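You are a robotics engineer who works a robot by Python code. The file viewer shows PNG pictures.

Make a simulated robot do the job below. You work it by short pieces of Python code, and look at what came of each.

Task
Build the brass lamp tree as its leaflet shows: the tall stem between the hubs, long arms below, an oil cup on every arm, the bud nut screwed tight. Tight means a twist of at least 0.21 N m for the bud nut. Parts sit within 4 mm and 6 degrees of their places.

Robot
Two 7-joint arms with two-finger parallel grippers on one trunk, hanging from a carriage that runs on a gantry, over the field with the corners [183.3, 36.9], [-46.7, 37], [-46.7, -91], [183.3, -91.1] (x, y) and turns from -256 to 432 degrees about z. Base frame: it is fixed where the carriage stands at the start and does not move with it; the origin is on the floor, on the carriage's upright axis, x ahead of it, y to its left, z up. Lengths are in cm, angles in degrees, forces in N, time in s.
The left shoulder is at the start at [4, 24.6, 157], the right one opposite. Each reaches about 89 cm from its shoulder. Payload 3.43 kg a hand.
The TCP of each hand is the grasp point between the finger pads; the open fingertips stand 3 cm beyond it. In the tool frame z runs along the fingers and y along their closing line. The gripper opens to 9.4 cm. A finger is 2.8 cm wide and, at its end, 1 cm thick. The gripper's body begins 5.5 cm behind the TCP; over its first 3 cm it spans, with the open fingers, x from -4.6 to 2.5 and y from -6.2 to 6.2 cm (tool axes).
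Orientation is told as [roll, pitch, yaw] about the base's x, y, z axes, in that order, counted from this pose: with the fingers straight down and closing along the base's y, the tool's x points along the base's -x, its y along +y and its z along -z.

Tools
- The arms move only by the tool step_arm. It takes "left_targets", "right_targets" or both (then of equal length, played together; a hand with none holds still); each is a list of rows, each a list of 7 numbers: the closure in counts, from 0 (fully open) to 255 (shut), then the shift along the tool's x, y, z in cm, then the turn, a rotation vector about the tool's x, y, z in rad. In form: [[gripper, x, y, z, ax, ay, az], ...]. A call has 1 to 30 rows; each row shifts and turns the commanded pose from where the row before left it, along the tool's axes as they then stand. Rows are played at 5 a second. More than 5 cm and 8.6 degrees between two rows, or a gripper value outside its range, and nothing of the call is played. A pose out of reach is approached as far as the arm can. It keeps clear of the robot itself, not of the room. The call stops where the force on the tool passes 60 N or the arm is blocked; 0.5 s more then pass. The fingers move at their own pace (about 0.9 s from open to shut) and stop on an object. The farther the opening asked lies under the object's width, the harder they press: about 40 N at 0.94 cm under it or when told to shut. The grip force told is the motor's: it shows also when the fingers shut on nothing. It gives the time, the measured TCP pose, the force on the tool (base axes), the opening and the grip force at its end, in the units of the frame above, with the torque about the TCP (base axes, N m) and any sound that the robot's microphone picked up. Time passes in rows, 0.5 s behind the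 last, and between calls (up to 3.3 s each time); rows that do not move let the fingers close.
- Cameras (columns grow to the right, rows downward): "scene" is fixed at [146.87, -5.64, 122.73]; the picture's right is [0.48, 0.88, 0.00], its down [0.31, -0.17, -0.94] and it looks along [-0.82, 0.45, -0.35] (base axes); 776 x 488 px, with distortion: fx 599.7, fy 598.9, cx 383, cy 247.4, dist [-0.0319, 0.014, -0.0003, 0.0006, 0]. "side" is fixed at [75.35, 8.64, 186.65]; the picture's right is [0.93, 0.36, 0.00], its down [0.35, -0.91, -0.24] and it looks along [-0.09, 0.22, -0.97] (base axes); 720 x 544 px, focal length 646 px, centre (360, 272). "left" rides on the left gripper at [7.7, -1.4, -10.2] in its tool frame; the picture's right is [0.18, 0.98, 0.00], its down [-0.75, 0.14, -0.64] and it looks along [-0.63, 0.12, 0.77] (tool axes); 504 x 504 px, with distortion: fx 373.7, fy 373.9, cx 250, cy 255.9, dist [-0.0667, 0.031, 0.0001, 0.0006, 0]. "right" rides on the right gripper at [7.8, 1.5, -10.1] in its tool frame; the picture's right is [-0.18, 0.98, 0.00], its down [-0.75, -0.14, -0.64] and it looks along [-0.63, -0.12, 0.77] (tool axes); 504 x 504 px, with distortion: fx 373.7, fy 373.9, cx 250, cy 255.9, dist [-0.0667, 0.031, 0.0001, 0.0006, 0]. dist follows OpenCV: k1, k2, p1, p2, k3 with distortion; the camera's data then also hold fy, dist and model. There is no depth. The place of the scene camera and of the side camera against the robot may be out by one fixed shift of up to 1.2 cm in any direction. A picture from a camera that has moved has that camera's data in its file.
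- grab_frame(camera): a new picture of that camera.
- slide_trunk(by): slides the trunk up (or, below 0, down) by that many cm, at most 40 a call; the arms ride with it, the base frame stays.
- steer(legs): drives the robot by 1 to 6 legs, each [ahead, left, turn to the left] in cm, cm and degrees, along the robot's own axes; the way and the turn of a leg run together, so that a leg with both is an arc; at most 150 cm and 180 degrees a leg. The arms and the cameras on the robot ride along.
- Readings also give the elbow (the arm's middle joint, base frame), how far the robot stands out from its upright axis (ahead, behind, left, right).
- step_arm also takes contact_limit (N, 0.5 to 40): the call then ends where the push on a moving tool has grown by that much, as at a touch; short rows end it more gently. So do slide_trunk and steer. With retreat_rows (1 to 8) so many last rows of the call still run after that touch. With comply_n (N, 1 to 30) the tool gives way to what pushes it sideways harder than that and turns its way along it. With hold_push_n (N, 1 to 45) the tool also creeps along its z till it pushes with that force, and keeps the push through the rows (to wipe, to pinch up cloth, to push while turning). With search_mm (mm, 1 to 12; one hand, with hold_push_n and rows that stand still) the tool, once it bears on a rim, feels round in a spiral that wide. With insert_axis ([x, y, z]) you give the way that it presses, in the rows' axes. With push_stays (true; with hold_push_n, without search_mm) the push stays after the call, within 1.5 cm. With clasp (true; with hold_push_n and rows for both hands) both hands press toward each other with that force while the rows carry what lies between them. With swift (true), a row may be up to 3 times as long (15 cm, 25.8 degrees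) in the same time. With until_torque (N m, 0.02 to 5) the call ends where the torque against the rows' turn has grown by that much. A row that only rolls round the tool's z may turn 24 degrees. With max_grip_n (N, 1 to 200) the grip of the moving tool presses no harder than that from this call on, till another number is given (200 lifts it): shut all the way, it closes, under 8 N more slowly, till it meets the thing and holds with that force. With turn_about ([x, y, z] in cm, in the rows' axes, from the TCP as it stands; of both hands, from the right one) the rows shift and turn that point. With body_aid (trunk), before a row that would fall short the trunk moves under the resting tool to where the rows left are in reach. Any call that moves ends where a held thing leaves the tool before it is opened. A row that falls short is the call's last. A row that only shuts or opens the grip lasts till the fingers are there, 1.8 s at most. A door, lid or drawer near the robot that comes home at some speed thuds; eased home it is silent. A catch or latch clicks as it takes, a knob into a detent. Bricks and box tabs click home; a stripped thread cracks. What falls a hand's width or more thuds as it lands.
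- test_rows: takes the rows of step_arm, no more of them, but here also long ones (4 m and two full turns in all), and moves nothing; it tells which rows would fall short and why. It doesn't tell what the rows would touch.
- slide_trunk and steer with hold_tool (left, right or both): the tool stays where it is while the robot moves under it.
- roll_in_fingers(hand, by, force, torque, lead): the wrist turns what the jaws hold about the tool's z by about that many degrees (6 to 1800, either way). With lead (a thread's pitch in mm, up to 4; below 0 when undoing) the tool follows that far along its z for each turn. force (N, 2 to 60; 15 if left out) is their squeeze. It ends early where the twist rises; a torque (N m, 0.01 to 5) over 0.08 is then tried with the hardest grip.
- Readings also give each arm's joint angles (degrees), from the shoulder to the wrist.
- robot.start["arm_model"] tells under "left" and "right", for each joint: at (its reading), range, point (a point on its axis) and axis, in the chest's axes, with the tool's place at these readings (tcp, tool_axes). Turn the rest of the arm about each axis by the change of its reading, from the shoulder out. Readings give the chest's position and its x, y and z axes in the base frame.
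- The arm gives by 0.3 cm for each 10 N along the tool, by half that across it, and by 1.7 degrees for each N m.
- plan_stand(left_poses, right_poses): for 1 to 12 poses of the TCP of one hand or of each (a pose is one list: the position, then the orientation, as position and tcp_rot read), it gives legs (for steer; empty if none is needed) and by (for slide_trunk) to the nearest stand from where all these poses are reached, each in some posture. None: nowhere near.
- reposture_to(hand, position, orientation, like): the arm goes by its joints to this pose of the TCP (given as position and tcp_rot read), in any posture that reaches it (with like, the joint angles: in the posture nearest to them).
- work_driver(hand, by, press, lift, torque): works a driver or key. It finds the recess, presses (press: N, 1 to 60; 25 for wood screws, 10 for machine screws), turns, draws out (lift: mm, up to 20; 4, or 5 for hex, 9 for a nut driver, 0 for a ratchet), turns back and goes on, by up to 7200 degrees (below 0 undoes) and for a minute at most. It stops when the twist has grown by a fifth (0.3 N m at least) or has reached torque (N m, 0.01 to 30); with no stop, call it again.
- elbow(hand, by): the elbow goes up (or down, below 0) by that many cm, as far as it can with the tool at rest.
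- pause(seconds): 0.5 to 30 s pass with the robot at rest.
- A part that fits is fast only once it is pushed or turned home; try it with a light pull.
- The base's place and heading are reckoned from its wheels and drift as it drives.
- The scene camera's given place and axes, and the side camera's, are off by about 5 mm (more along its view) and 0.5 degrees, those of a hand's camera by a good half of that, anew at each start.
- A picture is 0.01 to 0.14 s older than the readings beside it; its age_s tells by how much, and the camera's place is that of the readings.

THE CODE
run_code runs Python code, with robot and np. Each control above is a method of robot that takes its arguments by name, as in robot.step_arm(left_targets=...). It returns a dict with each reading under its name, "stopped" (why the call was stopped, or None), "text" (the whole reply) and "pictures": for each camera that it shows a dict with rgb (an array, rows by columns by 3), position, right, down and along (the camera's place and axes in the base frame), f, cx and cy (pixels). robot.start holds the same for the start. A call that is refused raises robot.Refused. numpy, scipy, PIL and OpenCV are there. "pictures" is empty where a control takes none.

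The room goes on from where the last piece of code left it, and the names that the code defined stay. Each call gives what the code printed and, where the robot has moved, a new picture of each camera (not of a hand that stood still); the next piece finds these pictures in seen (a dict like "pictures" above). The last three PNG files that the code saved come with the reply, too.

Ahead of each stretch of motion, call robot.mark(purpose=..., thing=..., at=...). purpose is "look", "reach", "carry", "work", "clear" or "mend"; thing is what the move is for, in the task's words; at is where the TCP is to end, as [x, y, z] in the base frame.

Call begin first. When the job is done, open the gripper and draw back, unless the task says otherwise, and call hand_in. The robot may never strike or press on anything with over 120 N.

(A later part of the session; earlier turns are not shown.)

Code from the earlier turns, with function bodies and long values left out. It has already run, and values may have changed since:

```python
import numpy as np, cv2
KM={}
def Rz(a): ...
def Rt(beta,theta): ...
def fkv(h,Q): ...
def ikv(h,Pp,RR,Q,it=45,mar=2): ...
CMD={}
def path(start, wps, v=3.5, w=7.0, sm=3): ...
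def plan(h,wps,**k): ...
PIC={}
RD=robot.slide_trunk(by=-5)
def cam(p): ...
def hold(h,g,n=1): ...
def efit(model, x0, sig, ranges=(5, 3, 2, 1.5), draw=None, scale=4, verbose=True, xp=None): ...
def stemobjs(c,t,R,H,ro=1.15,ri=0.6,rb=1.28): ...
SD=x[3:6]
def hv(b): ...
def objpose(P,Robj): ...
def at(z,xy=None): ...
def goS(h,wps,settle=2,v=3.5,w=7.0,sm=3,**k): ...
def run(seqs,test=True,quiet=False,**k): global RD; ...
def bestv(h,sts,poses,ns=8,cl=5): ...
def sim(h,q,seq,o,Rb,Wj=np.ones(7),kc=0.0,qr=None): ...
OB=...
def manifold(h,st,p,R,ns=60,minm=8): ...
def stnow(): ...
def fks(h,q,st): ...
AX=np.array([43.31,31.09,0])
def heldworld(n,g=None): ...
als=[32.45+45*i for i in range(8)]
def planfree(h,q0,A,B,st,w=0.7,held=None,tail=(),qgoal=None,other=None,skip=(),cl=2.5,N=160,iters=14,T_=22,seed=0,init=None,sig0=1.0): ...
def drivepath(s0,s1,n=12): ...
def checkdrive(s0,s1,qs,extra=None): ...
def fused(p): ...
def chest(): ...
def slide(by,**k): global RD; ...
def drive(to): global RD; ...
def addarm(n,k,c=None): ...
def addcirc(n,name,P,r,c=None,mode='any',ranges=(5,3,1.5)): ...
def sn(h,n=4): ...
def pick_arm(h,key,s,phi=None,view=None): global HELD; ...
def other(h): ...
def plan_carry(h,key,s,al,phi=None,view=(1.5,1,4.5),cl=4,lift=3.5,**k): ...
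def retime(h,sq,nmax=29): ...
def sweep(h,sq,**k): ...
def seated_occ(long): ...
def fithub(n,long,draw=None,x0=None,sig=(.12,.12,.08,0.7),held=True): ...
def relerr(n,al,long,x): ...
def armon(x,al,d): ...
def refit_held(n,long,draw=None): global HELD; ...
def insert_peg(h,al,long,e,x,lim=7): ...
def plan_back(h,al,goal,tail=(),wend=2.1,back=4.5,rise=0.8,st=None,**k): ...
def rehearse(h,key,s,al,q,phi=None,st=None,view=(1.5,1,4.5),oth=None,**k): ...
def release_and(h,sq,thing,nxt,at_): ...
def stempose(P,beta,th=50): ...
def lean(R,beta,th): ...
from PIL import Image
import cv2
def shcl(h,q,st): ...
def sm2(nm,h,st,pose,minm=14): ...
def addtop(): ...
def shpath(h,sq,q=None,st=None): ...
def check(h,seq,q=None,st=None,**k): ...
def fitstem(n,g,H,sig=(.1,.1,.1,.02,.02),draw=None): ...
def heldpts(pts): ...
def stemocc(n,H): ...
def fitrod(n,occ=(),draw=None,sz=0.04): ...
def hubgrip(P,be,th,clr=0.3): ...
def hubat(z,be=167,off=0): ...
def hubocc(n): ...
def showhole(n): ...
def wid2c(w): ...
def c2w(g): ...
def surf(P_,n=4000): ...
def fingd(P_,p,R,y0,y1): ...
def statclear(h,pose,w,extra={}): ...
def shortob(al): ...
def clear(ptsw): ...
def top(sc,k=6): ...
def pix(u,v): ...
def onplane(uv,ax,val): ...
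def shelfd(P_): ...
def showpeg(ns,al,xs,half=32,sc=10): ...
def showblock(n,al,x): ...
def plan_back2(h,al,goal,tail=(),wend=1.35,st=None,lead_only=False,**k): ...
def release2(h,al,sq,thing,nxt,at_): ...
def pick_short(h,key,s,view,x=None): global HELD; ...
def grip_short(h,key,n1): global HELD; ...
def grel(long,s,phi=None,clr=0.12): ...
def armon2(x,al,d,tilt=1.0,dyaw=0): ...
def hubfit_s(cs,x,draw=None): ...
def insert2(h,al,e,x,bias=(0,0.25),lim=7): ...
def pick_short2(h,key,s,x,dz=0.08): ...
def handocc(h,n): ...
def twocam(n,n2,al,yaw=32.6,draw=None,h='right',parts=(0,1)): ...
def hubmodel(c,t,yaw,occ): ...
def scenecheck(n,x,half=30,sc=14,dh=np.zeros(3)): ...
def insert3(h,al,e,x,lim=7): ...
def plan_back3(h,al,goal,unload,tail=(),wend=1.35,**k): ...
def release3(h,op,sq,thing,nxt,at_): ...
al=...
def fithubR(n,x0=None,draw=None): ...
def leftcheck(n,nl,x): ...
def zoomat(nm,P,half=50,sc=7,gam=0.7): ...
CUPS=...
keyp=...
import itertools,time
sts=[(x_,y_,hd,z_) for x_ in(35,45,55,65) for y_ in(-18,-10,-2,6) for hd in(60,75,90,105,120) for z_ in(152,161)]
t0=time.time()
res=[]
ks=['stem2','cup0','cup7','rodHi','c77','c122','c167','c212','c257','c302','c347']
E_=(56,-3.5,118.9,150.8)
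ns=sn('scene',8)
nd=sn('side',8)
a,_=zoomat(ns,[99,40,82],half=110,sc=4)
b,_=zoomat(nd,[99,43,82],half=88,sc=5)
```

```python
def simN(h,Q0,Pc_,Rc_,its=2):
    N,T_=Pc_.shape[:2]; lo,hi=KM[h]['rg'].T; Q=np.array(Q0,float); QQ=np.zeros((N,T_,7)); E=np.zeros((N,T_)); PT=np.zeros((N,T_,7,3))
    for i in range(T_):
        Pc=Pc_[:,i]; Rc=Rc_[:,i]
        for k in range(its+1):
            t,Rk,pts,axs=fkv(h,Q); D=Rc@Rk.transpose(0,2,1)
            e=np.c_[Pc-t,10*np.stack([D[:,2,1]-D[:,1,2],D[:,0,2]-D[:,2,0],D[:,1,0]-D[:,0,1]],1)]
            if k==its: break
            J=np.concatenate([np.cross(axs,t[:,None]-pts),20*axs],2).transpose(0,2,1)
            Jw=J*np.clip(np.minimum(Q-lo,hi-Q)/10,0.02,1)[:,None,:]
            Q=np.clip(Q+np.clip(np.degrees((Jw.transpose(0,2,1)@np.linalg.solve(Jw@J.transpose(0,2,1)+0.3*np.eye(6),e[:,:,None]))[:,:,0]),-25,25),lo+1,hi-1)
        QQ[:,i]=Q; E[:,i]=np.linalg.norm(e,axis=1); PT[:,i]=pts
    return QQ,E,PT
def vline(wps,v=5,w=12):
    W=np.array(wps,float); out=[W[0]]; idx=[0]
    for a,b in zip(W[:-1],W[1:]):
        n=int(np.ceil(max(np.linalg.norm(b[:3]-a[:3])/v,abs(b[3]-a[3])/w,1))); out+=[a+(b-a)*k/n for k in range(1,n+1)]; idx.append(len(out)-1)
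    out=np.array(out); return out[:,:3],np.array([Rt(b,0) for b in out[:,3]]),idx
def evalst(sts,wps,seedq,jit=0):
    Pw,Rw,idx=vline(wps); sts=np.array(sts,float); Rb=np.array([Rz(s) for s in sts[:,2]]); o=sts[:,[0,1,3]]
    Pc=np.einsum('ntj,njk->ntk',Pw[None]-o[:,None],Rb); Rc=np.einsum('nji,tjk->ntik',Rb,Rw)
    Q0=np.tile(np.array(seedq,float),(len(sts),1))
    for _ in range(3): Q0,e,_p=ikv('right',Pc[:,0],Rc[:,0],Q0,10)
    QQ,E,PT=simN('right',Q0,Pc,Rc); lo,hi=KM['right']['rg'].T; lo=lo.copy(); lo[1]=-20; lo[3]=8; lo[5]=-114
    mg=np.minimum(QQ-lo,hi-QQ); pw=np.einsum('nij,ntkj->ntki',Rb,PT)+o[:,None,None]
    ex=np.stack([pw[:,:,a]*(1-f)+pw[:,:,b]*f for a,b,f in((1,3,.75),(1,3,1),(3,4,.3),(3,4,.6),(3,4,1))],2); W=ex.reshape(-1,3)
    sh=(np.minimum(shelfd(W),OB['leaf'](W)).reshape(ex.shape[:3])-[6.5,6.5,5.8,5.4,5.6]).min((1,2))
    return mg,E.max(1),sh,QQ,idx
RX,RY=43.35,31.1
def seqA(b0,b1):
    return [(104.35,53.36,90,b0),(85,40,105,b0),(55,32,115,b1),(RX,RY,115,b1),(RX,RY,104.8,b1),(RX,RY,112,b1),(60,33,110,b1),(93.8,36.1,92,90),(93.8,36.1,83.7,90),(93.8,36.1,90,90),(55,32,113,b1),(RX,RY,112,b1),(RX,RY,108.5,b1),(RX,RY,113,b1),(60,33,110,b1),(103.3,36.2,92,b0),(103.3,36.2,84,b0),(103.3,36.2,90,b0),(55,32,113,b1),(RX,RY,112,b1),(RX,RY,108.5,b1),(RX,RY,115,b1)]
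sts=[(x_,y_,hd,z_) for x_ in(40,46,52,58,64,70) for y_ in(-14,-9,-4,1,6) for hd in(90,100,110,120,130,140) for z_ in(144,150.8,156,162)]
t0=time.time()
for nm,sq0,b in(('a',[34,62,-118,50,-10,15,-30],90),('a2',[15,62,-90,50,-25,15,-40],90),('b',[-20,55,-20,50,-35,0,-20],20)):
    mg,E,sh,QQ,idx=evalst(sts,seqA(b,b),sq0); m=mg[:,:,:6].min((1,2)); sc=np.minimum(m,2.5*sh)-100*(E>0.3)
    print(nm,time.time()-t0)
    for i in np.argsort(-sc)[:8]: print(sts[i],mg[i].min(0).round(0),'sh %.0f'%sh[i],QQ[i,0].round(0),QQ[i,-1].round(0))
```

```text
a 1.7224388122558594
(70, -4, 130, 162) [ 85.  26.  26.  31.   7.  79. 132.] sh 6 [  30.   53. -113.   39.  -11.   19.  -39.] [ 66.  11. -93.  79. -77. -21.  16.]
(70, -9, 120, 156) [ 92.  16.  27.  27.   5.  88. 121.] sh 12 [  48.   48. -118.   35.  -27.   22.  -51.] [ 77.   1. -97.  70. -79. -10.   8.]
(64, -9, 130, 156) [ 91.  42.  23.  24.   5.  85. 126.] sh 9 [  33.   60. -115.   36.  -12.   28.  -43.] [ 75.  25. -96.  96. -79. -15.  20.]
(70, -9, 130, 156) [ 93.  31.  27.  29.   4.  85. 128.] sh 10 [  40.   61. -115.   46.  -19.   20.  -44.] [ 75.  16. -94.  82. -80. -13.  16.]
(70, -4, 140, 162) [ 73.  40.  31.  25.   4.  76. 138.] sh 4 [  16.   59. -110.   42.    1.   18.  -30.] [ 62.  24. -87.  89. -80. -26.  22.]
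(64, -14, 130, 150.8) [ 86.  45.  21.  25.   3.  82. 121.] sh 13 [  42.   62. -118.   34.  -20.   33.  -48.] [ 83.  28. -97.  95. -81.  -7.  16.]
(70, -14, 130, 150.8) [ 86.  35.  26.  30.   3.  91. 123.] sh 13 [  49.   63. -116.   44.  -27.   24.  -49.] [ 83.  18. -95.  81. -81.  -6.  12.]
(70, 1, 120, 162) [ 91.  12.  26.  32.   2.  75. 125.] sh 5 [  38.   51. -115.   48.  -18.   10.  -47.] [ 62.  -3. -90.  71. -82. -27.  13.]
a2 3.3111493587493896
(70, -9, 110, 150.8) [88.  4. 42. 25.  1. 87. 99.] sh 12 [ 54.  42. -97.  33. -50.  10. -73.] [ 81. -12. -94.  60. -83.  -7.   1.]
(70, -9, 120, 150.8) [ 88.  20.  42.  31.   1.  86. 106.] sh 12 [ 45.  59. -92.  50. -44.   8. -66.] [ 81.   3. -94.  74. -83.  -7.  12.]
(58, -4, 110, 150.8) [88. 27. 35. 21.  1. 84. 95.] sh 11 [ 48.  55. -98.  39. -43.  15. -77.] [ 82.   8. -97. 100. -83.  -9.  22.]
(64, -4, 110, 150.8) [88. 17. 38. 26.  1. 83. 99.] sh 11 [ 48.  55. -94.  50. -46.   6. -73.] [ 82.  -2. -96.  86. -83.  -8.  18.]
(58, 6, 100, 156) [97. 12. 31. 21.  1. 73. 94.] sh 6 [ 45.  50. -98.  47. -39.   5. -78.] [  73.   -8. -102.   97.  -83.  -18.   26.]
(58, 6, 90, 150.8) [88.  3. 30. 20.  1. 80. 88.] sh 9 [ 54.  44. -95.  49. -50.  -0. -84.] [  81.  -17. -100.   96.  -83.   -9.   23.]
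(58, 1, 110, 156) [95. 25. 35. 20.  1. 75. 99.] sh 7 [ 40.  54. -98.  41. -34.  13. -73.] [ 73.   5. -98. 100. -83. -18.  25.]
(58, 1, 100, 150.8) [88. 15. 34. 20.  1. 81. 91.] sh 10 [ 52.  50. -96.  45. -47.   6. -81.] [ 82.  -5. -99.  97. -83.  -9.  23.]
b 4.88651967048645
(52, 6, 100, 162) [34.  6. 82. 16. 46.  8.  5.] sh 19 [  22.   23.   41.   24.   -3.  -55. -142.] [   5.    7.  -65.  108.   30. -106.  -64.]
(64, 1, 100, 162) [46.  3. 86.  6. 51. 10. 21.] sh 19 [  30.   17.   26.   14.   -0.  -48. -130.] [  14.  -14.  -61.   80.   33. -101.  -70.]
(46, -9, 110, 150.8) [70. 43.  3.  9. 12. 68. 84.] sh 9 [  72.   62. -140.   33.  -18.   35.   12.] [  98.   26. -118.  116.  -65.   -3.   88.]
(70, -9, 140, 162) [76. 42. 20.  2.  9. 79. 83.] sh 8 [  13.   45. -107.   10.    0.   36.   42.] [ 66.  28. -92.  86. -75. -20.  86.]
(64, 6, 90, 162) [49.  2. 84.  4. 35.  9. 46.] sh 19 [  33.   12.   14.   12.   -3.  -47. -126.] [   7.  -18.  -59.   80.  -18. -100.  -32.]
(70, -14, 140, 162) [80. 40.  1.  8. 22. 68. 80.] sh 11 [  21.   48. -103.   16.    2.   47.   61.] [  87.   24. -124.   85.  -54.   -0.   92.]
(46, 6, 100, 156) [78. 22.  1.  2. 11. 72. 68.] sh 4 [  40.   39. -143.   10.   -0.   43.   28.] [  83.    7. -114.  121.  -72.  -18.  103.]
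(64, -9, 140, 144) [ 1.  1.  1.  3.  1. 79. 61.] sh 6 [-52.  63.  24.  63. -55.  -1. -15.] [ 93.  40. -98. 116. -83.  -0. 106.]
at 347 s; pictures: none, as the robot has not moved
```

```python
def seqB(b0,b1):
    return [(93.8,36.1,95,b0),(55,32,114,b1),(RX,RY,114,b1),(RX,RY,104.8,b1),(RX,RY,111.5,b1),(60,33,110,b1),(93.8,36.1,92,b0),(93.8,36.1,83.7,b0),(93.8,36.1,90,b0),(55,32,113,b1),(RX,RY,112,b1),(RX,RY,108.5,b1),(RX,RY,112,b1),(60,33,110,b1),(103.3,36.2,92,b0),(103.3,36.2,84,b0),(103.3,36.2,90,b0),(55,32,113,b1),(RX,RY,113,b1),(RX,RY,109,b1),(RX,RY,115,b1)]
def fromsh(sx,sy,hd,z): c=np.array([sx,sy,0])-Rz(hd)@[4,-24.6,0]; return (round(c[0],1),round(c[1],1),hd,z)
sts=[fromsh(sx,sy,hd,z_) for sx in(72,78,84,90,96) for sy in(2,8,14,20,26,32) for hd in(100,115,130,145,160) for z_ in(151,157,162)]
def best(sts,wps,seeds,top=6):
    for nm,sq0 in seeds:
        mg,E,sh,QQ,idx=evalst(sts,wps,sq0); m=mg[:,:,:6].min((1,2)); sc=np.minimum(m,2.5*sh)-100*(E>0.3)
        print(nm)
        for i in np.argsort(-sc)[:top]: print('  ',np.round(sts[i],1),mg[i].min(0).round(0),'sh %.0f'%sh[i],QQ[i,0].round(0),QQ[i,-1].round(0))
best(sts,seqB(90,90),[('a',[26,70,-126,90,9,-18,-50]),('m',[-10,65,-80,80,0,-15,-70]),('b',[-30,50,-25,80,-20,-25,-100]),('c',[-20,10,40,70,-20,-45,-140])])
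```

```text
a
   [ 79.3 -16.5 160.  162. ] [ 63.  58.  31.  28.  13.  93. 156.] sh 12 [  17.   74. -111.   83.    4.   -8.  -15.] [ 66.  46. -89.  79. -70. -13.  11.]
   [ 85.3 -16.5 160.  162. ] [ 71.  45.  35.  33.  13.  94. 157.] sh 12 [  23.   73. -109.   85.   -5.  -11.  -14.] [ 68.  35. -89.  62. -71. -10.   5.]
   [ 73.3 -10.5 160.  162. ] [ 55.  64.  30.  27.  11.  84. 150.] sh 6 [   7.   72. -113.   86.   15.  -14.  -17.] [ 60.  52. -85.  98. -73. -21.  22.]
   [ 73.2 -14.4 145.  162. ] [ 73.  45.  32.  30.  11.  89. 144.] sh 12 [  27.   73. -111.   83.   -7.   -9.  -28.] [ 67.  32. -91.  78. -73. -16.   9.]
   [ 79.2 -14.4 145.  162. ] [ 80.  31.  36.  32.  11.  90. 145.] sh 13 [  32.   70. -109.   85.  -14.  -12.  -25.] [ 69.  21. -90.  61. -73. -13.   3.]
   [ 85.3 -22.5 160.  162. ] [ 66.  38.  38.  10.  11.  97. 153.] sh 18 [  25.   73. -109.   76.   -7.   -1.  -14.] [ 66.  35. -80.  49. -73. -12.  -9.]
m
   [ 79.2 -20.4 145.  162. ] [ 70.  25.  64.   4.   1.  81. 127.] sh 17 [  6.  68. -66.  74. -28.  -8. -41.] [ 61.  20. -67.  45. -79. -27. -17.]
   [ 66.5  23.8 100.  162. ] [51.  1. 42. 27. 22.  8. 93.] sh 11 [ -3.  59. -80. 103.  -8. -45. -79.] [  -4.  -19.  -64.   83.  -56. -105.  -50.]
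   [ 85.3 -22.5 160.  162. ] [ 60.  37.  60.   3.   4.  86. 132.] sh 18 [ -6.  73. -66.  75. -17.  -3. -26.] [ 62.  34. -70.  47. -76. -19. -13.]
   [ 48.5  -6.2 100.  151. ] [89. 33. 42. 26.  1. 85. 93.] sh 17 [ 26.  70. -63.  82. -53. -13. -77.] [ 81.  14. -97. 105. -83. -10.  11.]
   [ 55.7  -4.9 130.  151. ] [ 56.  49.  17.   7.   1.  81. 120.] sh 5 [-10.  94. -75. 103.  -5. -10. -48.] [ 80.  35. -97. 121. -83. -13.  36.]
   [ 55.7  -4.9 130.  157. ] [ 57.  53.  38.  16.   1.  75. 121.] sh 7 [ -9.  83. -74.  92.  -6.  -9. -51.] [ 67.  35. -92. 114. -83. -23.  28.]
b
   [ 63.4  18.  115.  162. ] [14. 17. 74. 21. 63. 10. 60.] sh 18 [-43.  53. -32. 101. -10. -37. -90.] [   5.   -2.  -73.  101.   18. -104. -100.]
   [ 67.7  13.1 130.  162. ] [18. 13. 99. 21. 56.  9. 89.] sh 13 [-48.  51. -30. 101.  -6. -37. -80.] [  -2.   -7.  -42.  100.  -26. -105.  -73.]
   [ 57.4  18.  115.  162. ] [ 8. 26. 73. 16. 62.  9. 59.] sh 18 [-47.  58. -31.  98.  -8. -29. -88.] [   3.    8.  -74.  111.   19. -105.  -99.]
   [ 60.5  17.8 100.  162. ] [36. 12. 78. 23. 43.  8. 66.] sh 21 [-30.  53. -31.  99. -25. -40. -97.] [  -6.   -8.  -60.   98.  -38. -106.  -74.]
   [ 73.7  13.1 130.  162. ] [22.  8. 98. 26. 64. 11. 87.] sh 15 [-42.  45. -31. 103.  -9. -45. -81.] [   7.  -12.  -45.   88.  -17. -102.  -77.]
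   [ 69.4  18.  115.  162. ] [18.  8. 75. 26. 65. 11. 61.] sh 19 [-38.  47. -35. 103. -10. -46. -92.] [   8.  -11.  -71.   88.   17. -102. -101.]
c
   [ 85.2 -14.4 145.  162. ] [ 43.  15. 104.  23.  44.  14.  34.] sh 24 [ -18.    3.   38.   83.  -36.  -66. -127.] [ 34.  -5.  -7.  58. -18. -92. -98.]
   [ 91.3 -16.5 160.  162. ] [38. 17. 96. 22. 39. 14. 42.] sh 23 [ -20.    1.   50.   82.  -39.  -65. -122.] [ 35.   4.   7.  57. -27. -92. -91.]
   [ 91.3 -10.5 160.  162. ] [34. 13. 98. 35. 46. 13. 41.] sh 23 [ -27.   -5.   44.   90.  -36.  -63. -120.] [ 29.  -1.   2.  66. -17. -95. -95.]
   [ 85.2  -8.4 145.  162. ] [ 37.  12. 105.  35.  48.  13.  33.] sh 24 [ -26.   -1.   33.   91.  -33.  -65. -125.] [  28.   -8.  -13.   66.   -8.  -95. -102.]
   [ 79.2 -14.4 145.  162. ] [ 40.  14. 100.  34.  37.  11.  30.] sh 23 [ -21.    5.   45.   82.  -43.  -63. -128.] [ 24.  -5.  -0.  74. -30. -98. -93.]
   [ 73.7   1.1 130.  162. ] [ 30.  11. 107.  31.  49.  11.  19.] sh 24 [ -36.    2.   25.   96.  -32.  -59. -131.] [  13.   -8.  -39.   86.   10. -101. -110.]
at 347 s; pictures: none, as the robot has not moved
```

```python
def pinxy(i): return AX[:2]+(11.66 if i%2==0 else 8.15)*hv(als[i])[:2]
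HEAD={0:32,1:77,2:122,3:167,4:212,5:250,6:-45,7:-13}
def seqC(order=(2,4,0,6,3,5,1,7),cups=range(8)):
    W=[(60,32,112,90)]
    for i,c in zip(order,cups):
        b0=180 if HEAD[i]>100 else 0; b=HEAD[i]; z=97 if i%2==0 else 107; P=pinxy(i)
        via={2:[(48,44,108)],3:[(50,42,113),(40,41,113)],4:[(52,19,108),(40,17,107)],5:[(54,22,112)],1:[(56,39,112)]}.get(i,[])
        via=[(*v,b) for v in via]
        W+=[(*CUPS[c],91,b0),(*CUPS[c],85.3,b0),(*CUPS[c],90,b0)]+via+[(*P,z+4,b),(*P,z,b),(*P,z+4,b)]+via[::-1]
    return W
sts=[fromsh(sx,sy,hd,z_) for sx in(66,72,78,84) for sy in(-4,2,8,14,20) for hd in(115,130,145,160) for z_ in(145,151,157,162)]
t0=time.time(); best(sts,seqC(),[('a',[66,35,-100,79,-65,-13,11])],top=12); print(time.time()-t0)
```

```text
a
   [ 67.2 -14.4 145.  157. ] [77. 32. 10. 19. 14. 74. 28.] sh 9 [  69.   69. -103.  118.  -64.  -22.   10.] [  71.   53. -102.  109.  -67.  -20.  122.]
   [ 45.4  -6.  115.  157. ] [81. 29.  8.  9. 11. 62.  5.] sh 8 [  70.   65. -108.  126.  -64.  -28.   -9.] [  75.   46. -114.  123.  -65.  -28.  112.]
   [ 55.7 -16.9 130.  157. ] [81. 31.  8. 20. 17. 76. 22.] sh 9 [  72.   67. -105.  114.  -63.  -19.   -7.] [  80.   50. -114.  110.  -61.  -17.  110.]
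   [ 61.7 -10.9 130.  157. ] [85. 19. 11. 19.  7. 67. 33.] sh 9 [  73.   56. -106.  118.  -67.  -23.    9.] [ 66.  40. -97. 108. -74. -24. 119.]
   [ 51.4 -12.  115.  157. ] [84. 18.  7. 20. 11. 69. 19.] sh 9 [  75.   54. -108.  114.  -66.  -20.   -7.] [  71.   39. -103.  108.  -71.  -22.  106.]
   [ 67.2  -8.4 145.  157. ] [72. 29.  7. 15.  8. 66. 21.] sh 5 [  67.   64. -104.  125.  -66.  -27.   21.] [ 64.  48. -96. 115. -73. -26. 131.]
   [ 55.7 -10.9 130.  157. ] [80. 30.  7. 14. 13. 68. 23.] sh 8 [  69.   67. -105.  123.  -64.  -25.    2.] [  74.   48. -110.  117.  -65.  -24.  118.]
   [ 51.4 -12.  115.  151. ] [80. 22.  9. 12.  6. 76. 17.] sh 9 [  84.   56. -108.  121.  -72.  -14.   -1.] [  85.   39. -110.  116.  -70.  -14.  114.]
   [ 61.7 -16.9 130.  151. ] [87. 23. 16. 16.  6. 79. 27.] sh 9 [  83.   60. -106.  116.  -72.  -12.    5.] [  79.   45. -100.  108.  -75.  -13.  115.]
   [ 51.4  -6.  115.  157. ] [88. 18. 11. 14.  5. 61. 16.] sh 8 [  73.   53. -109.  123.  -67.  -26.    1.] [ 65.  37. -99. 116. -76. -29. 115.]
   [ 49.7  -4.9 130.  157. ] [65. 38.  8.  5.  6. 58.  7.] sh 5 [  62.   76. -107.  134.  -60.  -34.    0.] [  67.   55. -110.  129.  -67.  -34.  123.]
   [ 61.2  -8.4 145.  157. ] [66. 39.  5. 10. 13. 65. 21.] sh 5 [  63.   75. -104.  131.  -61.  -31.   14.] [  67.   57. -105.  123.  -67.  -29.  130.]
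1.9611890316009521
at 347 s; pictures: none, as the robot has not moved
```

```python
def fam(st,p,b):
    L=manifold('right',st,p,Rt(b,0),ns=120,minm=5); L=[a for a in L if a[0][2]<-60 and a[0][5]>-75]
    if not L: return None
    sc=[min(np.minimum(q-KM['right']['rg'][:,0],KM['right']['rg'][:,1]-q)[:6]) for q,_,_ in L]; i=int(np.argmax(sc)); return L[i][0].round(0).astype(int).tolist(),round(sc[i]),round(shcl('right',L[i][0],st))
for st in[(68,-14,145,161),(66,-13,138,160)]:
    print(st)
    for k,p in keyp.items(): print('  ',k,fam(st,p,90))
    mg,E,sh,QQ,idx=evalst([st],seqB(90,90),[26,70,-126,90,9,-18,-50]); print(mg[0].min(0).round(0),E,sh)
    mg,E,sh,QQ,idx=evalst([st],seqC(),[66,35,-100,79,-65,-13,11]); print(mg[0].min(0).round(0),E,sh)
```

```text
(68, -14, 145, 161)
   stem2 None
   dish ([8, 53, -100, 49, 0, 5, -29], 47, 22)
   nut ([-8, 50, -80, 34, 0, 16, -41], 32, 26)
   cup0 ([24, 42, -89, 66, -26, -22, -25], 58, 21)
   cup7 ([-14, 56, -83, 54, 8, 3, -38], 52, 25)
   rodHi ([87, 36, -123, 95, -56, -5, 24], 24, 13)
   rodLo ([71, 31, -117, 79, -51, -9, 13], 30, 15)
   c32 ([57, 44, -107, 75, -45, -13, -6], 39, 14)
   c77 ([76, 39, -116, 78, -54, -4, 5], 30, 13)
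   c122 ([61, 7, -130, 19, -44, 24, -1], 17, 20)
   c167 ([76, 22, -118, 66, -55, 1, 13], 29, 18)
   c212 ([60, 8, -110, 45, -53, -6, 5], 31, 26)
   c257 ([76, 26, -117, 90, -56, -13, 28], 28, 16)
   c302 ([55, 33, -109, 87, -49, -27, 14], 35, 17)
   c347 ([73, 46, -116, 101, -54, -18, 17], 30, 12)
[ 67.  55.  28.  24.  10.  88. 142.] [0.07] [11.5]
[ 1. -2.  6. -5.  1. 79.  1.] [150.11] [9.23]
(66, -13, 138, 160)
   stem2 None
   dish ([11, 55, -94, 52, -8, 3, -40], 50, 23)
   nut ([2, 54, -93, 40, 0, 14, -40], 38, 25)
   cup0 ([28, 41, -92, 68, -29, -24, -28], 55, 22)
   cup7 ([-5, 59, -91, 58, 6, 1, -41], 56, 25)
   rodHi ([88, 28, -123, 94, -57, -4, 23], 24, 14)
   rodLo ([71, 26, -115, 78, -54, -10, 11], 30, 16)
   c32 ([60, 39, -108, 75, -48, -13, -7], 36, 14)
   c77 ([76, 33, -114, 77, -57, -5, 3], 27, 13)
   c122 ([60, -1, -134, 15, -45, 27, -3], 13, 20)
   c167 ([78, 14, -120, 65, -56, 3, 13], 27, 19)
   c212 ([57, 3, -100, 42, -58, -14, -4], 26, 27)
   c257 ([77, 20, -118, 90, -58, -12, 27], 26, 17)
   c302 ([55, 28, -108, 87, -53, -28, 12], 31, 18)
   c347 ([72, 41, -112, 100, -59, -19, 15], 25, 12)
[ 75.  49.  31.  32.   8.  87. 135.] [0.03] [12.27]
[63. -2.  3. -5.  1. 80.  1.] [96.37] [9.19]
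at 347 s; pictures: none, as the robot has not moved
```

```python
F_=(67,-13,142,160)
h='right'; S2=np.array([104.35,53.36,80.32]); bS=80
goal=(S2+[0,0,12.5],Rt(bS,0)); tail=[(S2+[0,0,8],Rt(bS,0)),(S2+[0,0,4.7],Rt(bS,0))]
sm2('stem2',h,stnow(),goal)
op,sq,q=plan_back3(h,al,goal,np.array([0,0,0.09]),tail=tail,wend=4.4,cl=5,iters=18,T_=24,sig0=.6,qgoal=np.array([18,66,-108,62,-8,10,-45.]))
print(len(sq))
S=sim(h,RD['right_joint angles'],sq,*chest()); print(np.array([a[0] for a in S[::3]]).round(0))
print(np.array([a[0] for a in sq[::3]]).round(1))
checkdrive(stnow(),(*F_[:3],150.8),{'right':q,'left':RD['left_joint angles']})
```

```text
stem2 [46, 87, -123, 80, -14, 8, -51] m24 s7 | [-30, 86, -39, 79, -21, 6, -57] m36 s8 | [-31, 37, 43, 69, -70, -39, -113] m14 s17 | [11, 10, 76, 72, 60, -80, 83] m24 s20
 plan cost 38.9 clear 4.0 margin 28 [[60, 36, 99], [70, 36, 96], [79, 38, 94], [88, 41, 92], [95, 45, 92], [103, 52, 92]]
 rows 26 min margin 27 (j6 row 3) max err 0.00 end q [  30.   87. -104.   80.  -15.    7.  -52.] elbow [101.  43. 146.] max dq 7
   near: fing-hubOL 0.3@0, body-A32 1.1@0, fing-A77 2.7@1, fing-rod 2.8@0, fing-stemTL 3.1@0, fing-A32 3.1@1, wrist-A32 3.4@0, box-A77 3.5@0, fing-A257 4.0@0
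   shelf 6.3@11 elbow [ 94.  47. 136.] min j2 27
26
[[  39.   27. -105.   59.  -56.   83.   33.]
 [  43.   27. -110.   58.  -55.   88.   33.]
 [  39.   42. -102.   69.  -55.   74.   25.]
 [  31.   58.  -96.   80.  -46.   58.   17.]
 [  29.   68.  -98.   85.  -38.   46.    5.]
 [  29.   76. -100.   87.  -33.   35.  -10.]
 [  29.   81. -103.   87.  -28.   25.  -25.]
 [  30.   85. -104.   84.  -23.   15.  -39.]
 [  30.   87. -104.   80.  -17.    8.  -51.]]
[[ 49.9  33.1 100.2]
 [ 51.   35.9 100.8]
 [ 58.   36.6  99.6]
 [ 67.1  36.   96.9]
 [ 75.2  36.9  94.8]
 [ 82.6  38.9  93.2]
 [ 90.1  42.1  92. ]
 [ 97.5  47.   91.9]
 [103.6  52.6  92.7]]
 drive right [4. 4. 4. 4. 4. 4. 4. 5. 5. 5. 6. 6. 7.] end tcp [97.38 47.05 92.82]
 drive left [ 6.  8.  9. 12. 55. 56. 58. 59. 62. 64. 67. 69. 72.] end tcp [ 44.93 -14.26 104.8 ]
at 347 s; pictures: none, as the robot has not moved
```

```python
r=release3('right',op,sq,'fourth short arm','second short stem',S2+[0,0,4.7])
n=sn('right'); print(n)
```

```text
opened to 0.96 [-0.7, 0.0, -0.3]
t 353.8 chest z 150.82 
  ! stops so far: 1
  right [104.39  53.32  92.85] err [ 0.04 -0.04  0.03] [-0.21 -0.19 -0.18] F [0.17, 0.19, -0.07] T [0.02, -0.04, 0.03] w 4.41 0.1 
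    q [25.8, 87.1, -100.2, 79.7, -16.0, 7.2, -52.5] elb [100.82, 43.01, 145.91]
r194
at 354 s; pictures: scene, right, side
```

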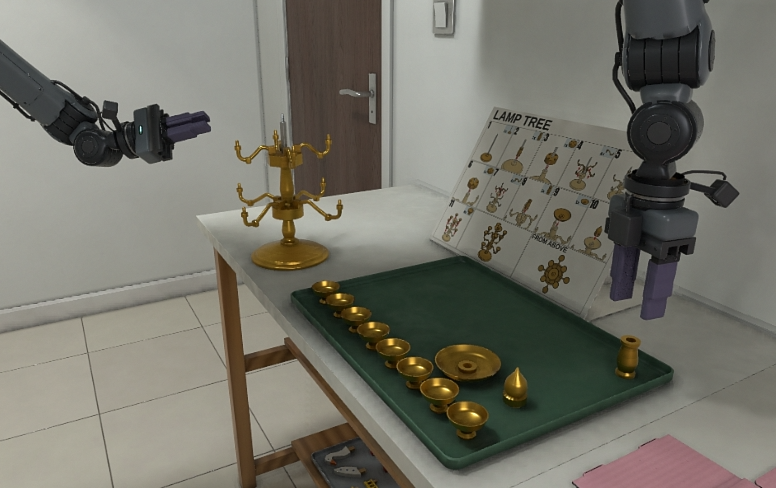

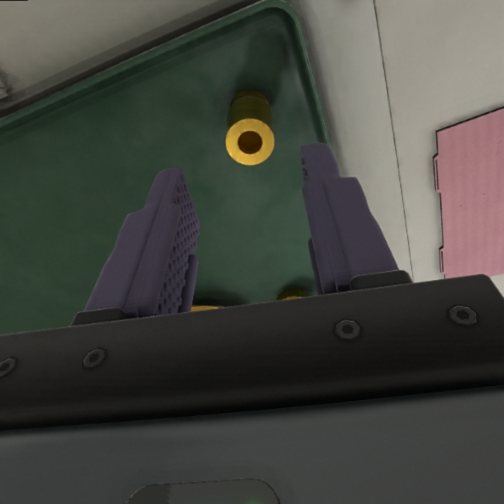

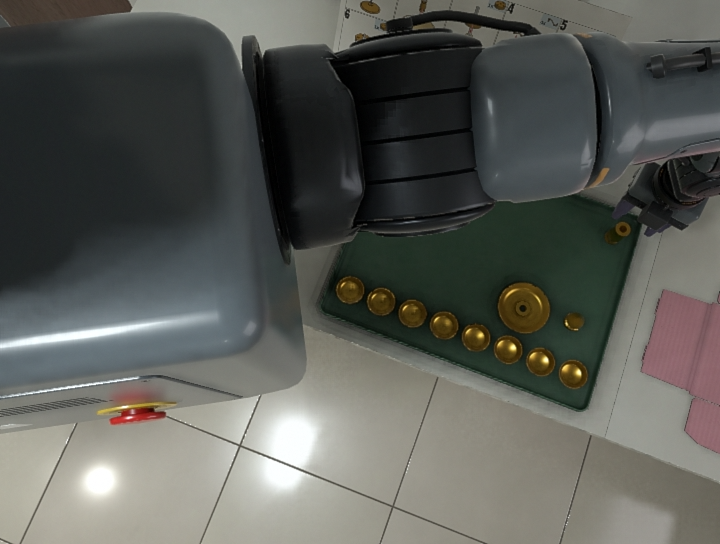

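```python
c=cam(n); x=efit(lambda x:stemobjs(c,x[:3],np.eye(3),5.0,*SD),S2,[.4,.4,.06],ranges=(6,3,1.5),draw='b.png'); S2f=x.copy()
nl=sn('left'); im=PIC[nl]['rgb']; Image.fromarray(cv2.resize((255*(im/255.)**0.8).astype(np.uint8),None,fx=2,fy=2,interpolation=cv2.INTER_CUBIC)).save('a.png')
```

```text
fit n 214 rms 0.23 x [104.532, 53.222, 80.303] sd [0.006, 0.013, 0.033]
at 354 s; pictures: b.png, a.png
```

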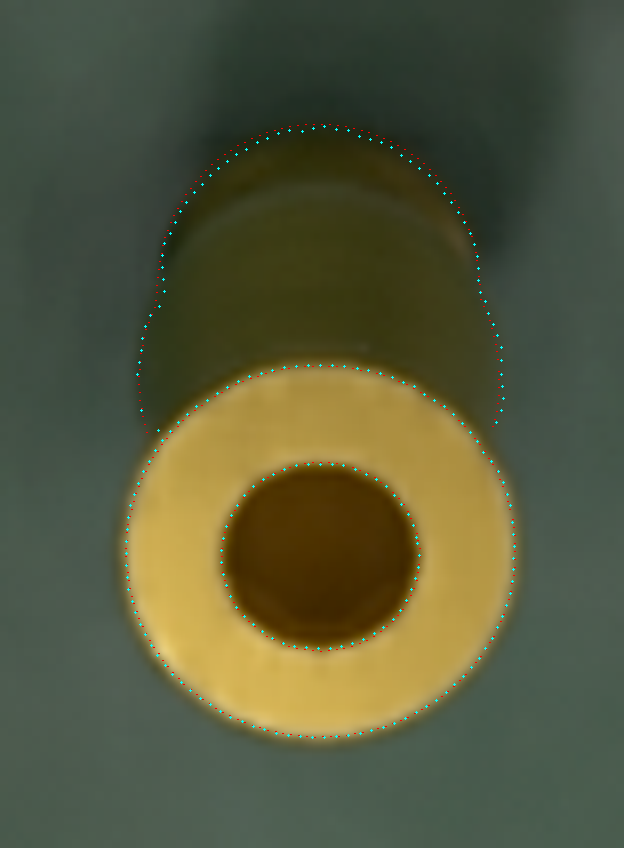

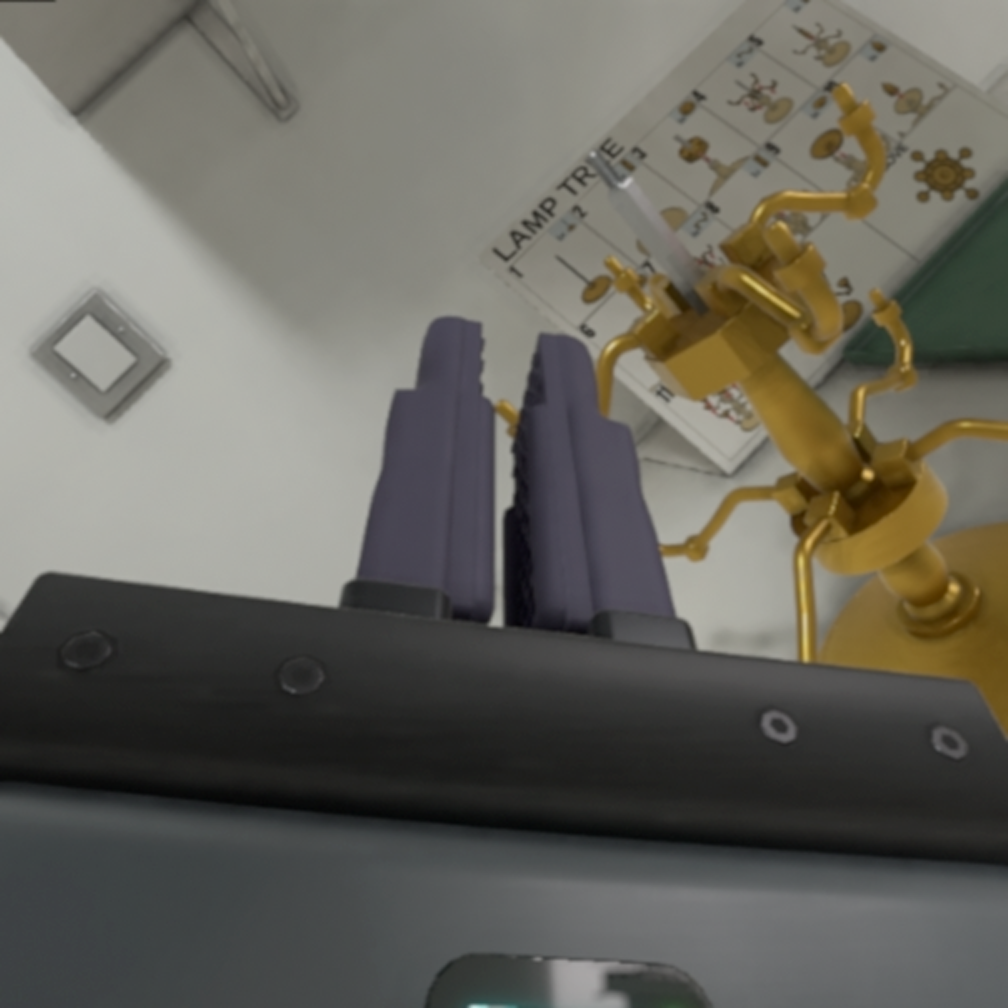

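```python
NL_D=nl
R=Rt(bS,0); pg=np.array([S2f[0],S2f[1],80.32+4.7])
robot.mark(purpose='reach',thing='second short stem',at=pg.tolist())
r=goS(h,[(pg+[0,0,4],R,wid2c(4.2),3),(pg,R,wid2c(4.2),2)],sm=2,settle=1)
r=run({h:hold(h,255,1)})
n=sn(h); t,Rr=fused(PIC[n]); HELD=(Rr.T@(np.array([*t[:2],80.32])-t),Rr.T)
HELD=fitstem(n,HELD,5.0,sig=(.15,.1,.05,.02,.02),draw='b.png'); print(HELD, heldworld(n)); OB.pop('stem2',None)
```

```text
t 355.2 chest z 150.67 
  ! stops so far: 1
  right [104.45  53.36  84.95] err [-0.08  0.14 -0.07] [-0.12  0.39  0.2 ] F [0.0, 0.2, -0.7] T [-0.01, 0.01, -0.02] w 4.24 0.1 
    q [24.9, 72.4, -108.6, 61.9, -7.1, 12.3, -47.2] elb [97.48, 44.35, 138.56]
t 356.4 chest z 150.67 
  ! stops so far: 1
  right [104.4   53.33  84.95] err [-0.08  0.01 -0.02] [-0.08  0.25  0.11] F [0.08, -0.35, 0.15] T [0.02, 0.01, 0.0] w 2.55 39.9 
    q [24.9, 72.4, -108.6, 62.0, -7.1, 12.3, -47.2] elb [97.48, 44.35, 138.56]
fit n 229 rms 0.25 x [-0.046, -0.094, -0.027, -0.001, -0.001] sd [0.005, 0.01, 0.015, 0.002, 0.001]
(array([-0.08,  0.01,  4.66]), array([[ 0.17,  0.99, -0.  ],
       [ 0.99, -0.17, -0.01],
       [-0.01, -0.  , -1.  ]])) (array([104.35,  53.23,  80.29]), array([[ 1.,  0., -0.],
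       [ 0.,  1.,  0.],
       [ 0., -0.,  1.]]))
at 356 s; pictures: scene, right, side, b.png
```

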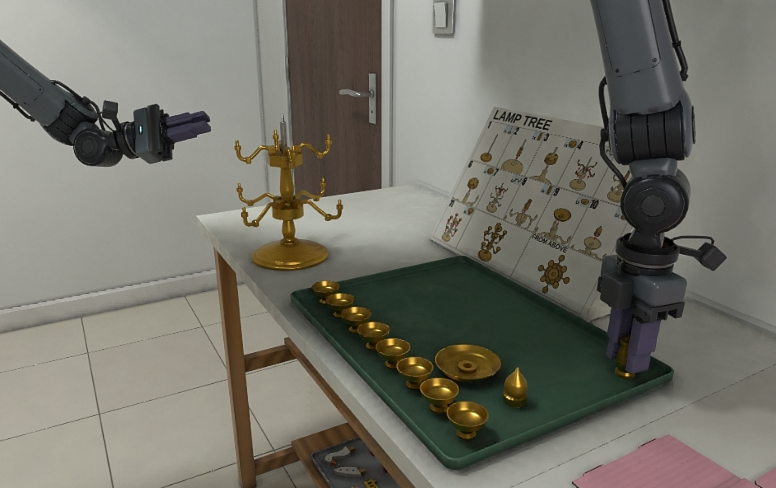

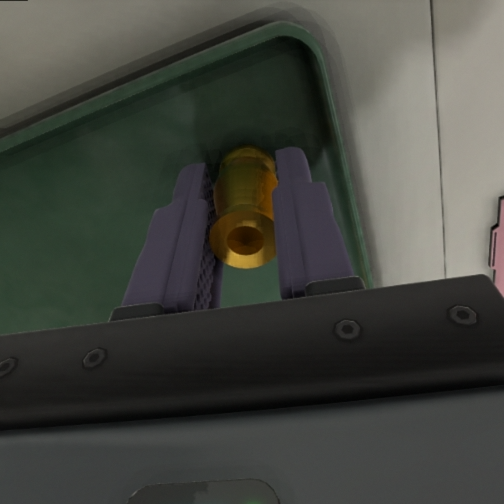

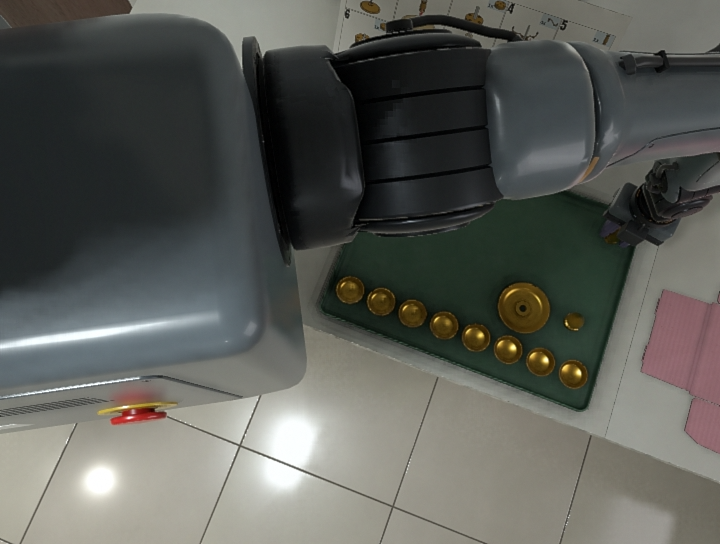

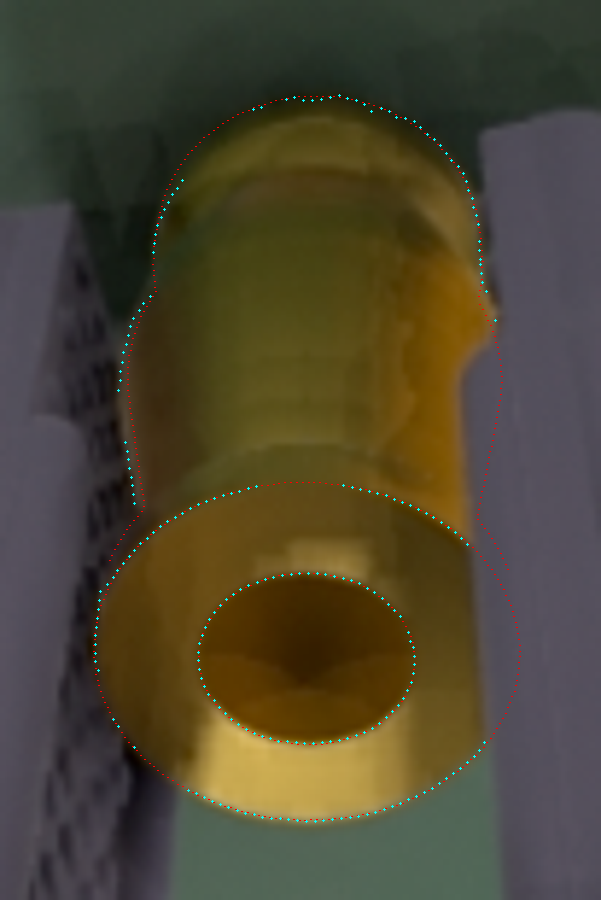

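```python
st0=stnow(); st1=(*st0[:3],F_[3]); q=RD['right_joint angles']
print([round(shcl(h,q,(*st0[:3],z)),1) for z in(151,155,160)])
hp=heldpts([(0,0,z,1.3) for z in(0,1.2,2.5,4,5)])
checkdrive(st1,F_,{'right':q,'left':RD['left_joint angles']},extra={'right':hp})
print([round(shcl(h,q,s),1) for s in drivepath(st1,F_)[1]])
A0=fks(h,q,F_); print(A0[0])
for b1 in(90,130,170):
    gR=objpose(at(109.9),Rz(b1-bS)); tail=[objpose(at(z),Rz(b1-bS)) for z in(107,104,100.2)]
    w_=planfree(h,q,A0,gR,F_,w=2.6,held=hp,tail=tail,cl=4,iters=12,sig0=.6)
    sq=path((*A0,255),w_+tail); check(h,sq,q=q,st=F_,w=2.6,held=hp,skip=('rod',))
```

```text
[np.float64(7.8), np.float64(7.3), np.float64(6.2)]
 drive right [5. 6. 6. 7. 8. 8. 8. 8. 8. 8. 8. 8. 8.] end tcp [97.45 47.   94.24]
 drive left [11. 12. 13. 15. 51. 54. 56. 59. 62. 64. 67. 69. 71.] end tcp [ 44.86 -14.25 114.12]
[np.float64(6.2), np.float64(6.8), np.float64(7.4), np.float64(8.0), np.float64(8.6), np.float64(9.2), np.float64(9.9), np.float64(10.5), np.float64(11.0), np.float64(11.5), np.float64(12.1), np.float64(12.6), np.float64(13.2)]
[97.45 47.   94.24]
 plan cost 31.5 clear 1.5 margin 12 [[90, 47, 94], [79, 45, 97], [68, 43, 103], [60, 41, 108], [51, 36, 112]]
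 rows 23 min margin 14 (j5 row 18) max err 0.00 end q [  63.   33. -100.   79.  -60.  -18.    6.] elbow [ 68.  38. 146.] max dq 7
   near: held-hubOL -1.3@22, held-A257 0.3@22, held-A167 0.3@22, held-A77 0.3@22, held-A347 0.4@22, fing-A167 0.5@22, fing-A347 0.5@22, held-stemTL 0.7@22, fing-A77 0.9@22
   shelf 7.0@11 elbow [ 82.  41. 150.] min j2 33
 plan cost 28.1 clear 1.5 margin 14 [[89, 46, 94], [78, 44, 96], [69, 43, 100], [60, 41, 107], [51, 36, 112]]
 rows 23 min margin 16 (j5 row 17) max err 0.00 end q [  65.   32. -104.   79.  -58.  -15.  -33.] elbow [ 67.  38. 146.] max dq 6
   near: held-hubOL -1.3@22, held-A257 0.3@22, held-A167 0.3@22, held-A77 0.3@22, held-A347 0.4@22, fing-A77 0.4@22, fing-A167 0.5@22, fing-A257 0.5@22, fing-A347 0.5@22
   shelf 8.6@10 elbow [ 83.  41. 149.] min j2 32
 plan cost 28.7 clear 1.5 margin 16 [[89, 46, 95], [78, 44, 97], [68, 42, 101], [60, 40, 107], [51, 36, 112]]
 rows 23 min margin 16 (j5 row 17) max err 0.00 end q [  66.   31. -107.   79.  -57.  -14.  -71.] elbow [ 66.  38. 147.] max dq 6
   near: held-hubOL -1.3@22, held-A257 0.3@22, held-A167 0.3@22, held-A77 0.3@22, held-A347 0.4@22, fing-A77 0.4@22, fing-A257 0.4@22, held-stemTL 0.7@22, fing-A167 1.2@22
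   shelf 9.7@9 elbow [ 85.  41. 149.] min j2 31
at 356 s; pictures: none, as the robot has not moved
```

```python
robot.mark(purpose='carry',thing='second short stem',at=[RX,RY,104.8])
r=slide(F_[3]-RD['chest position'][2])
assert not r['stopped'] and RD['right_grip_width']>2.3
r=drive(F_)
n=sn(h); HELD2=fitstem(n,HELD,5.0,sig=(.1,.05,.03,.02,.02),draw=None); print(HELD2[0]-HELD[0])
nl=sn('left')
```

```text
t 358.1 chest z 160.0 
  ! stops so far: 1
  left [ 31.99  17.61 114.13] err [-0.    0.    0.01] [0. 0. 0.] F [-0.3, -0.3, 0.4] T [0.0, -0.02, -0.01] w 0.94 0.2 
    q [-39.7, 32.9, -15.5, 95.1, -40.8, 56.9, 110.5] elb [21.65, -21.19, 136.01]
  right [104.5   53.32  94.28] err [0. 0. 0.] [0. 0. 0.] F [-0.1, -0.3, -1.1] T [0.0, -0.01, -0.01] w 2.51 39.5 
    q [24.0, 72.4, -107.4, 61.7, -7.5, 12.3, -47.6] elb [97.67, 44.4, 147.82]
t 360.3 chest z 160.13 
  ! stops so far: 1
  left [ 45.24 -14.45 114.16] err [ 0.01  0.01 -0.  ] [0. 0. 0.] F [-0.2, -0.6, 1.2] T [-0.03, 0.02, -0.02] w 0.94 0.1 
    q [-39.8, 32.9, -15.5, 95.1, -40.8, 56.8, 110.6] elb [51.09, -54.27, 135.86]
  right [97.38 47.23 94.36] err [0. 0. 0.] [0. 0. 0.] F [-0.1, 0.0, -2.0] T [0.01, 0.01, -0.01] w 2.51 40.0 
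    q [24.1, 72.4, -107.4, 61.8, -7.5, 12.4, -47.6] elb [94.37, 36.36, 147.57]
stand [ 67.33 -13.03 142.43 160.14]
fit n 241 rms 0.22 x [0.003, -0.013, -0.008, -0.003, -0.0] sd [0.004, 0.008, 0.014, 0.001, 0.001]
[-0.02  0.01  0.01]
at 360 s; pictures: scene, right, left, side
```

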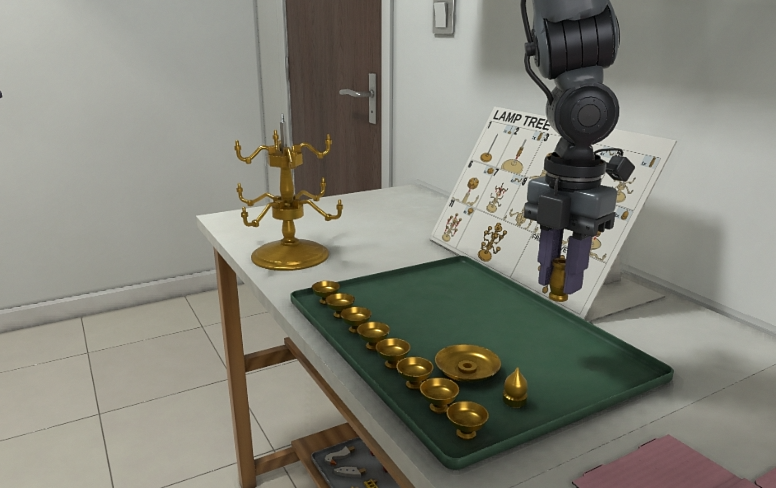

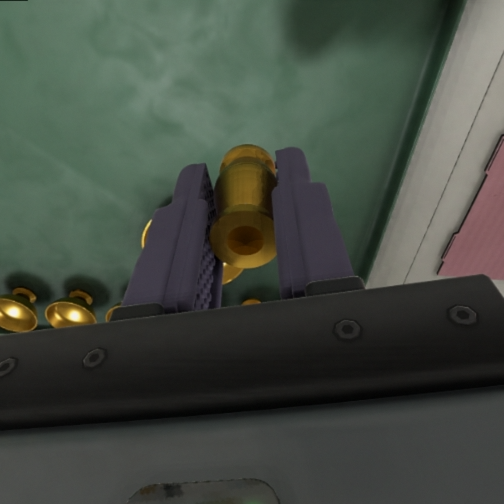

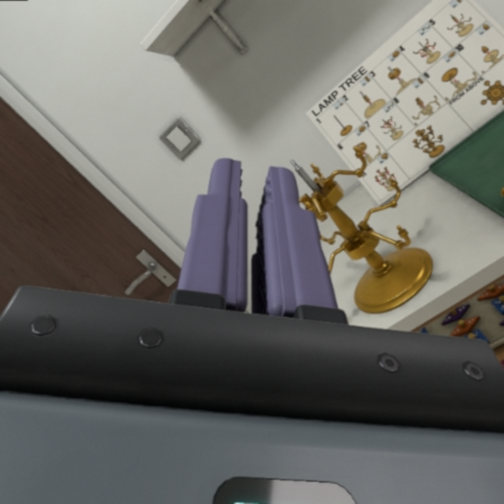

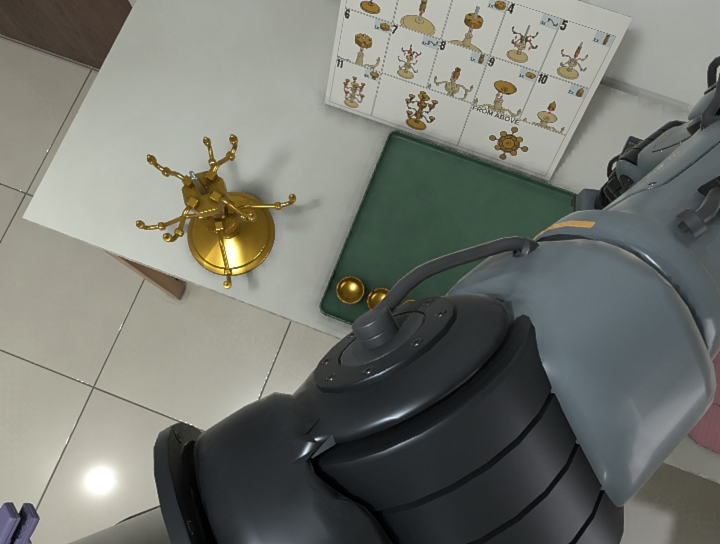

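```python
HELD=HELD2; REF={k:sn(k,8) for k in('side','scene','left')}
b1=155; Ro_=Rz(b1-bS); hp=heldpts([(0,0,z,1.3) for z in(0,1.2,2.5,4,5)])
gR=objpose(at(108.9)-2.6*hv(b1),Ro_); tail=[objpose(at(z),Ro_) for z in(108.2,104,100.2)]
q=RD['right_joint angles']; w_=planfree(h,q,CMD[h],gR,stnow(),w=2.6,held=hp,tail=tail,cl=4,iters=14,sig0=.6,qgoal=np.array([78,33,-115,92,-60,-10,-60.]))
sq=plan(h,w_); check(h,sq,w=2.6,held=hp)
r=sweep(h,sq); n=sn(h); x=fitrod(n,stemocc(n,5.0),draw='b.png'); print(heldworld(n))
```

```text
plan cost 30.2 clear 1.4 margin 16 [[89, 47, 94], [78, 45, 96], [69, 43, 100], [60, 40, 105], [52, 35, 110]]
 rows 20 min margin 16 (j5 row 19) max err 0.00 end q [  72.   40. -102.   97.  -68.  -16.  -47.] elbow [ 70.  40. 151.] max dq 6
   near: held-rod 1.4@19, fing-rod 2.8@17, held-A347 3.7@16
   shelf 9.4@9 elbow [ 84.  40. 148.] min j2 40
t 364.7 chest z 160.14 
  ! stops so far: 1
  right [ 45.57  30.12 113.47] err [-0.05  0.04 -0.1 ] [-0.15  0.15 -0.19] F [0.19, -0.75, -1.34] T [0.03, 0.02, -0.01] w 2.51 39.4 
    q [71.6, 40.1, -101.2, 96.8, -67.9, -16.1, -47.8] elb [70.11, 40.36, 150.69]
fit n 64 rms 0.24 x [43.423, 31.091, 107.047] sd [0.011, 0.011, 0.039]
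(array([ 45.64,  30.04, 108.8 ]), array([[ 0.26, -0.97,  0.  ],
       [ 0.97,  0.26,  0.  ],
       [-0.  ,  0.  ,  1.  ]]))
at 365 s; pictures: scene, right, side, b.png
```

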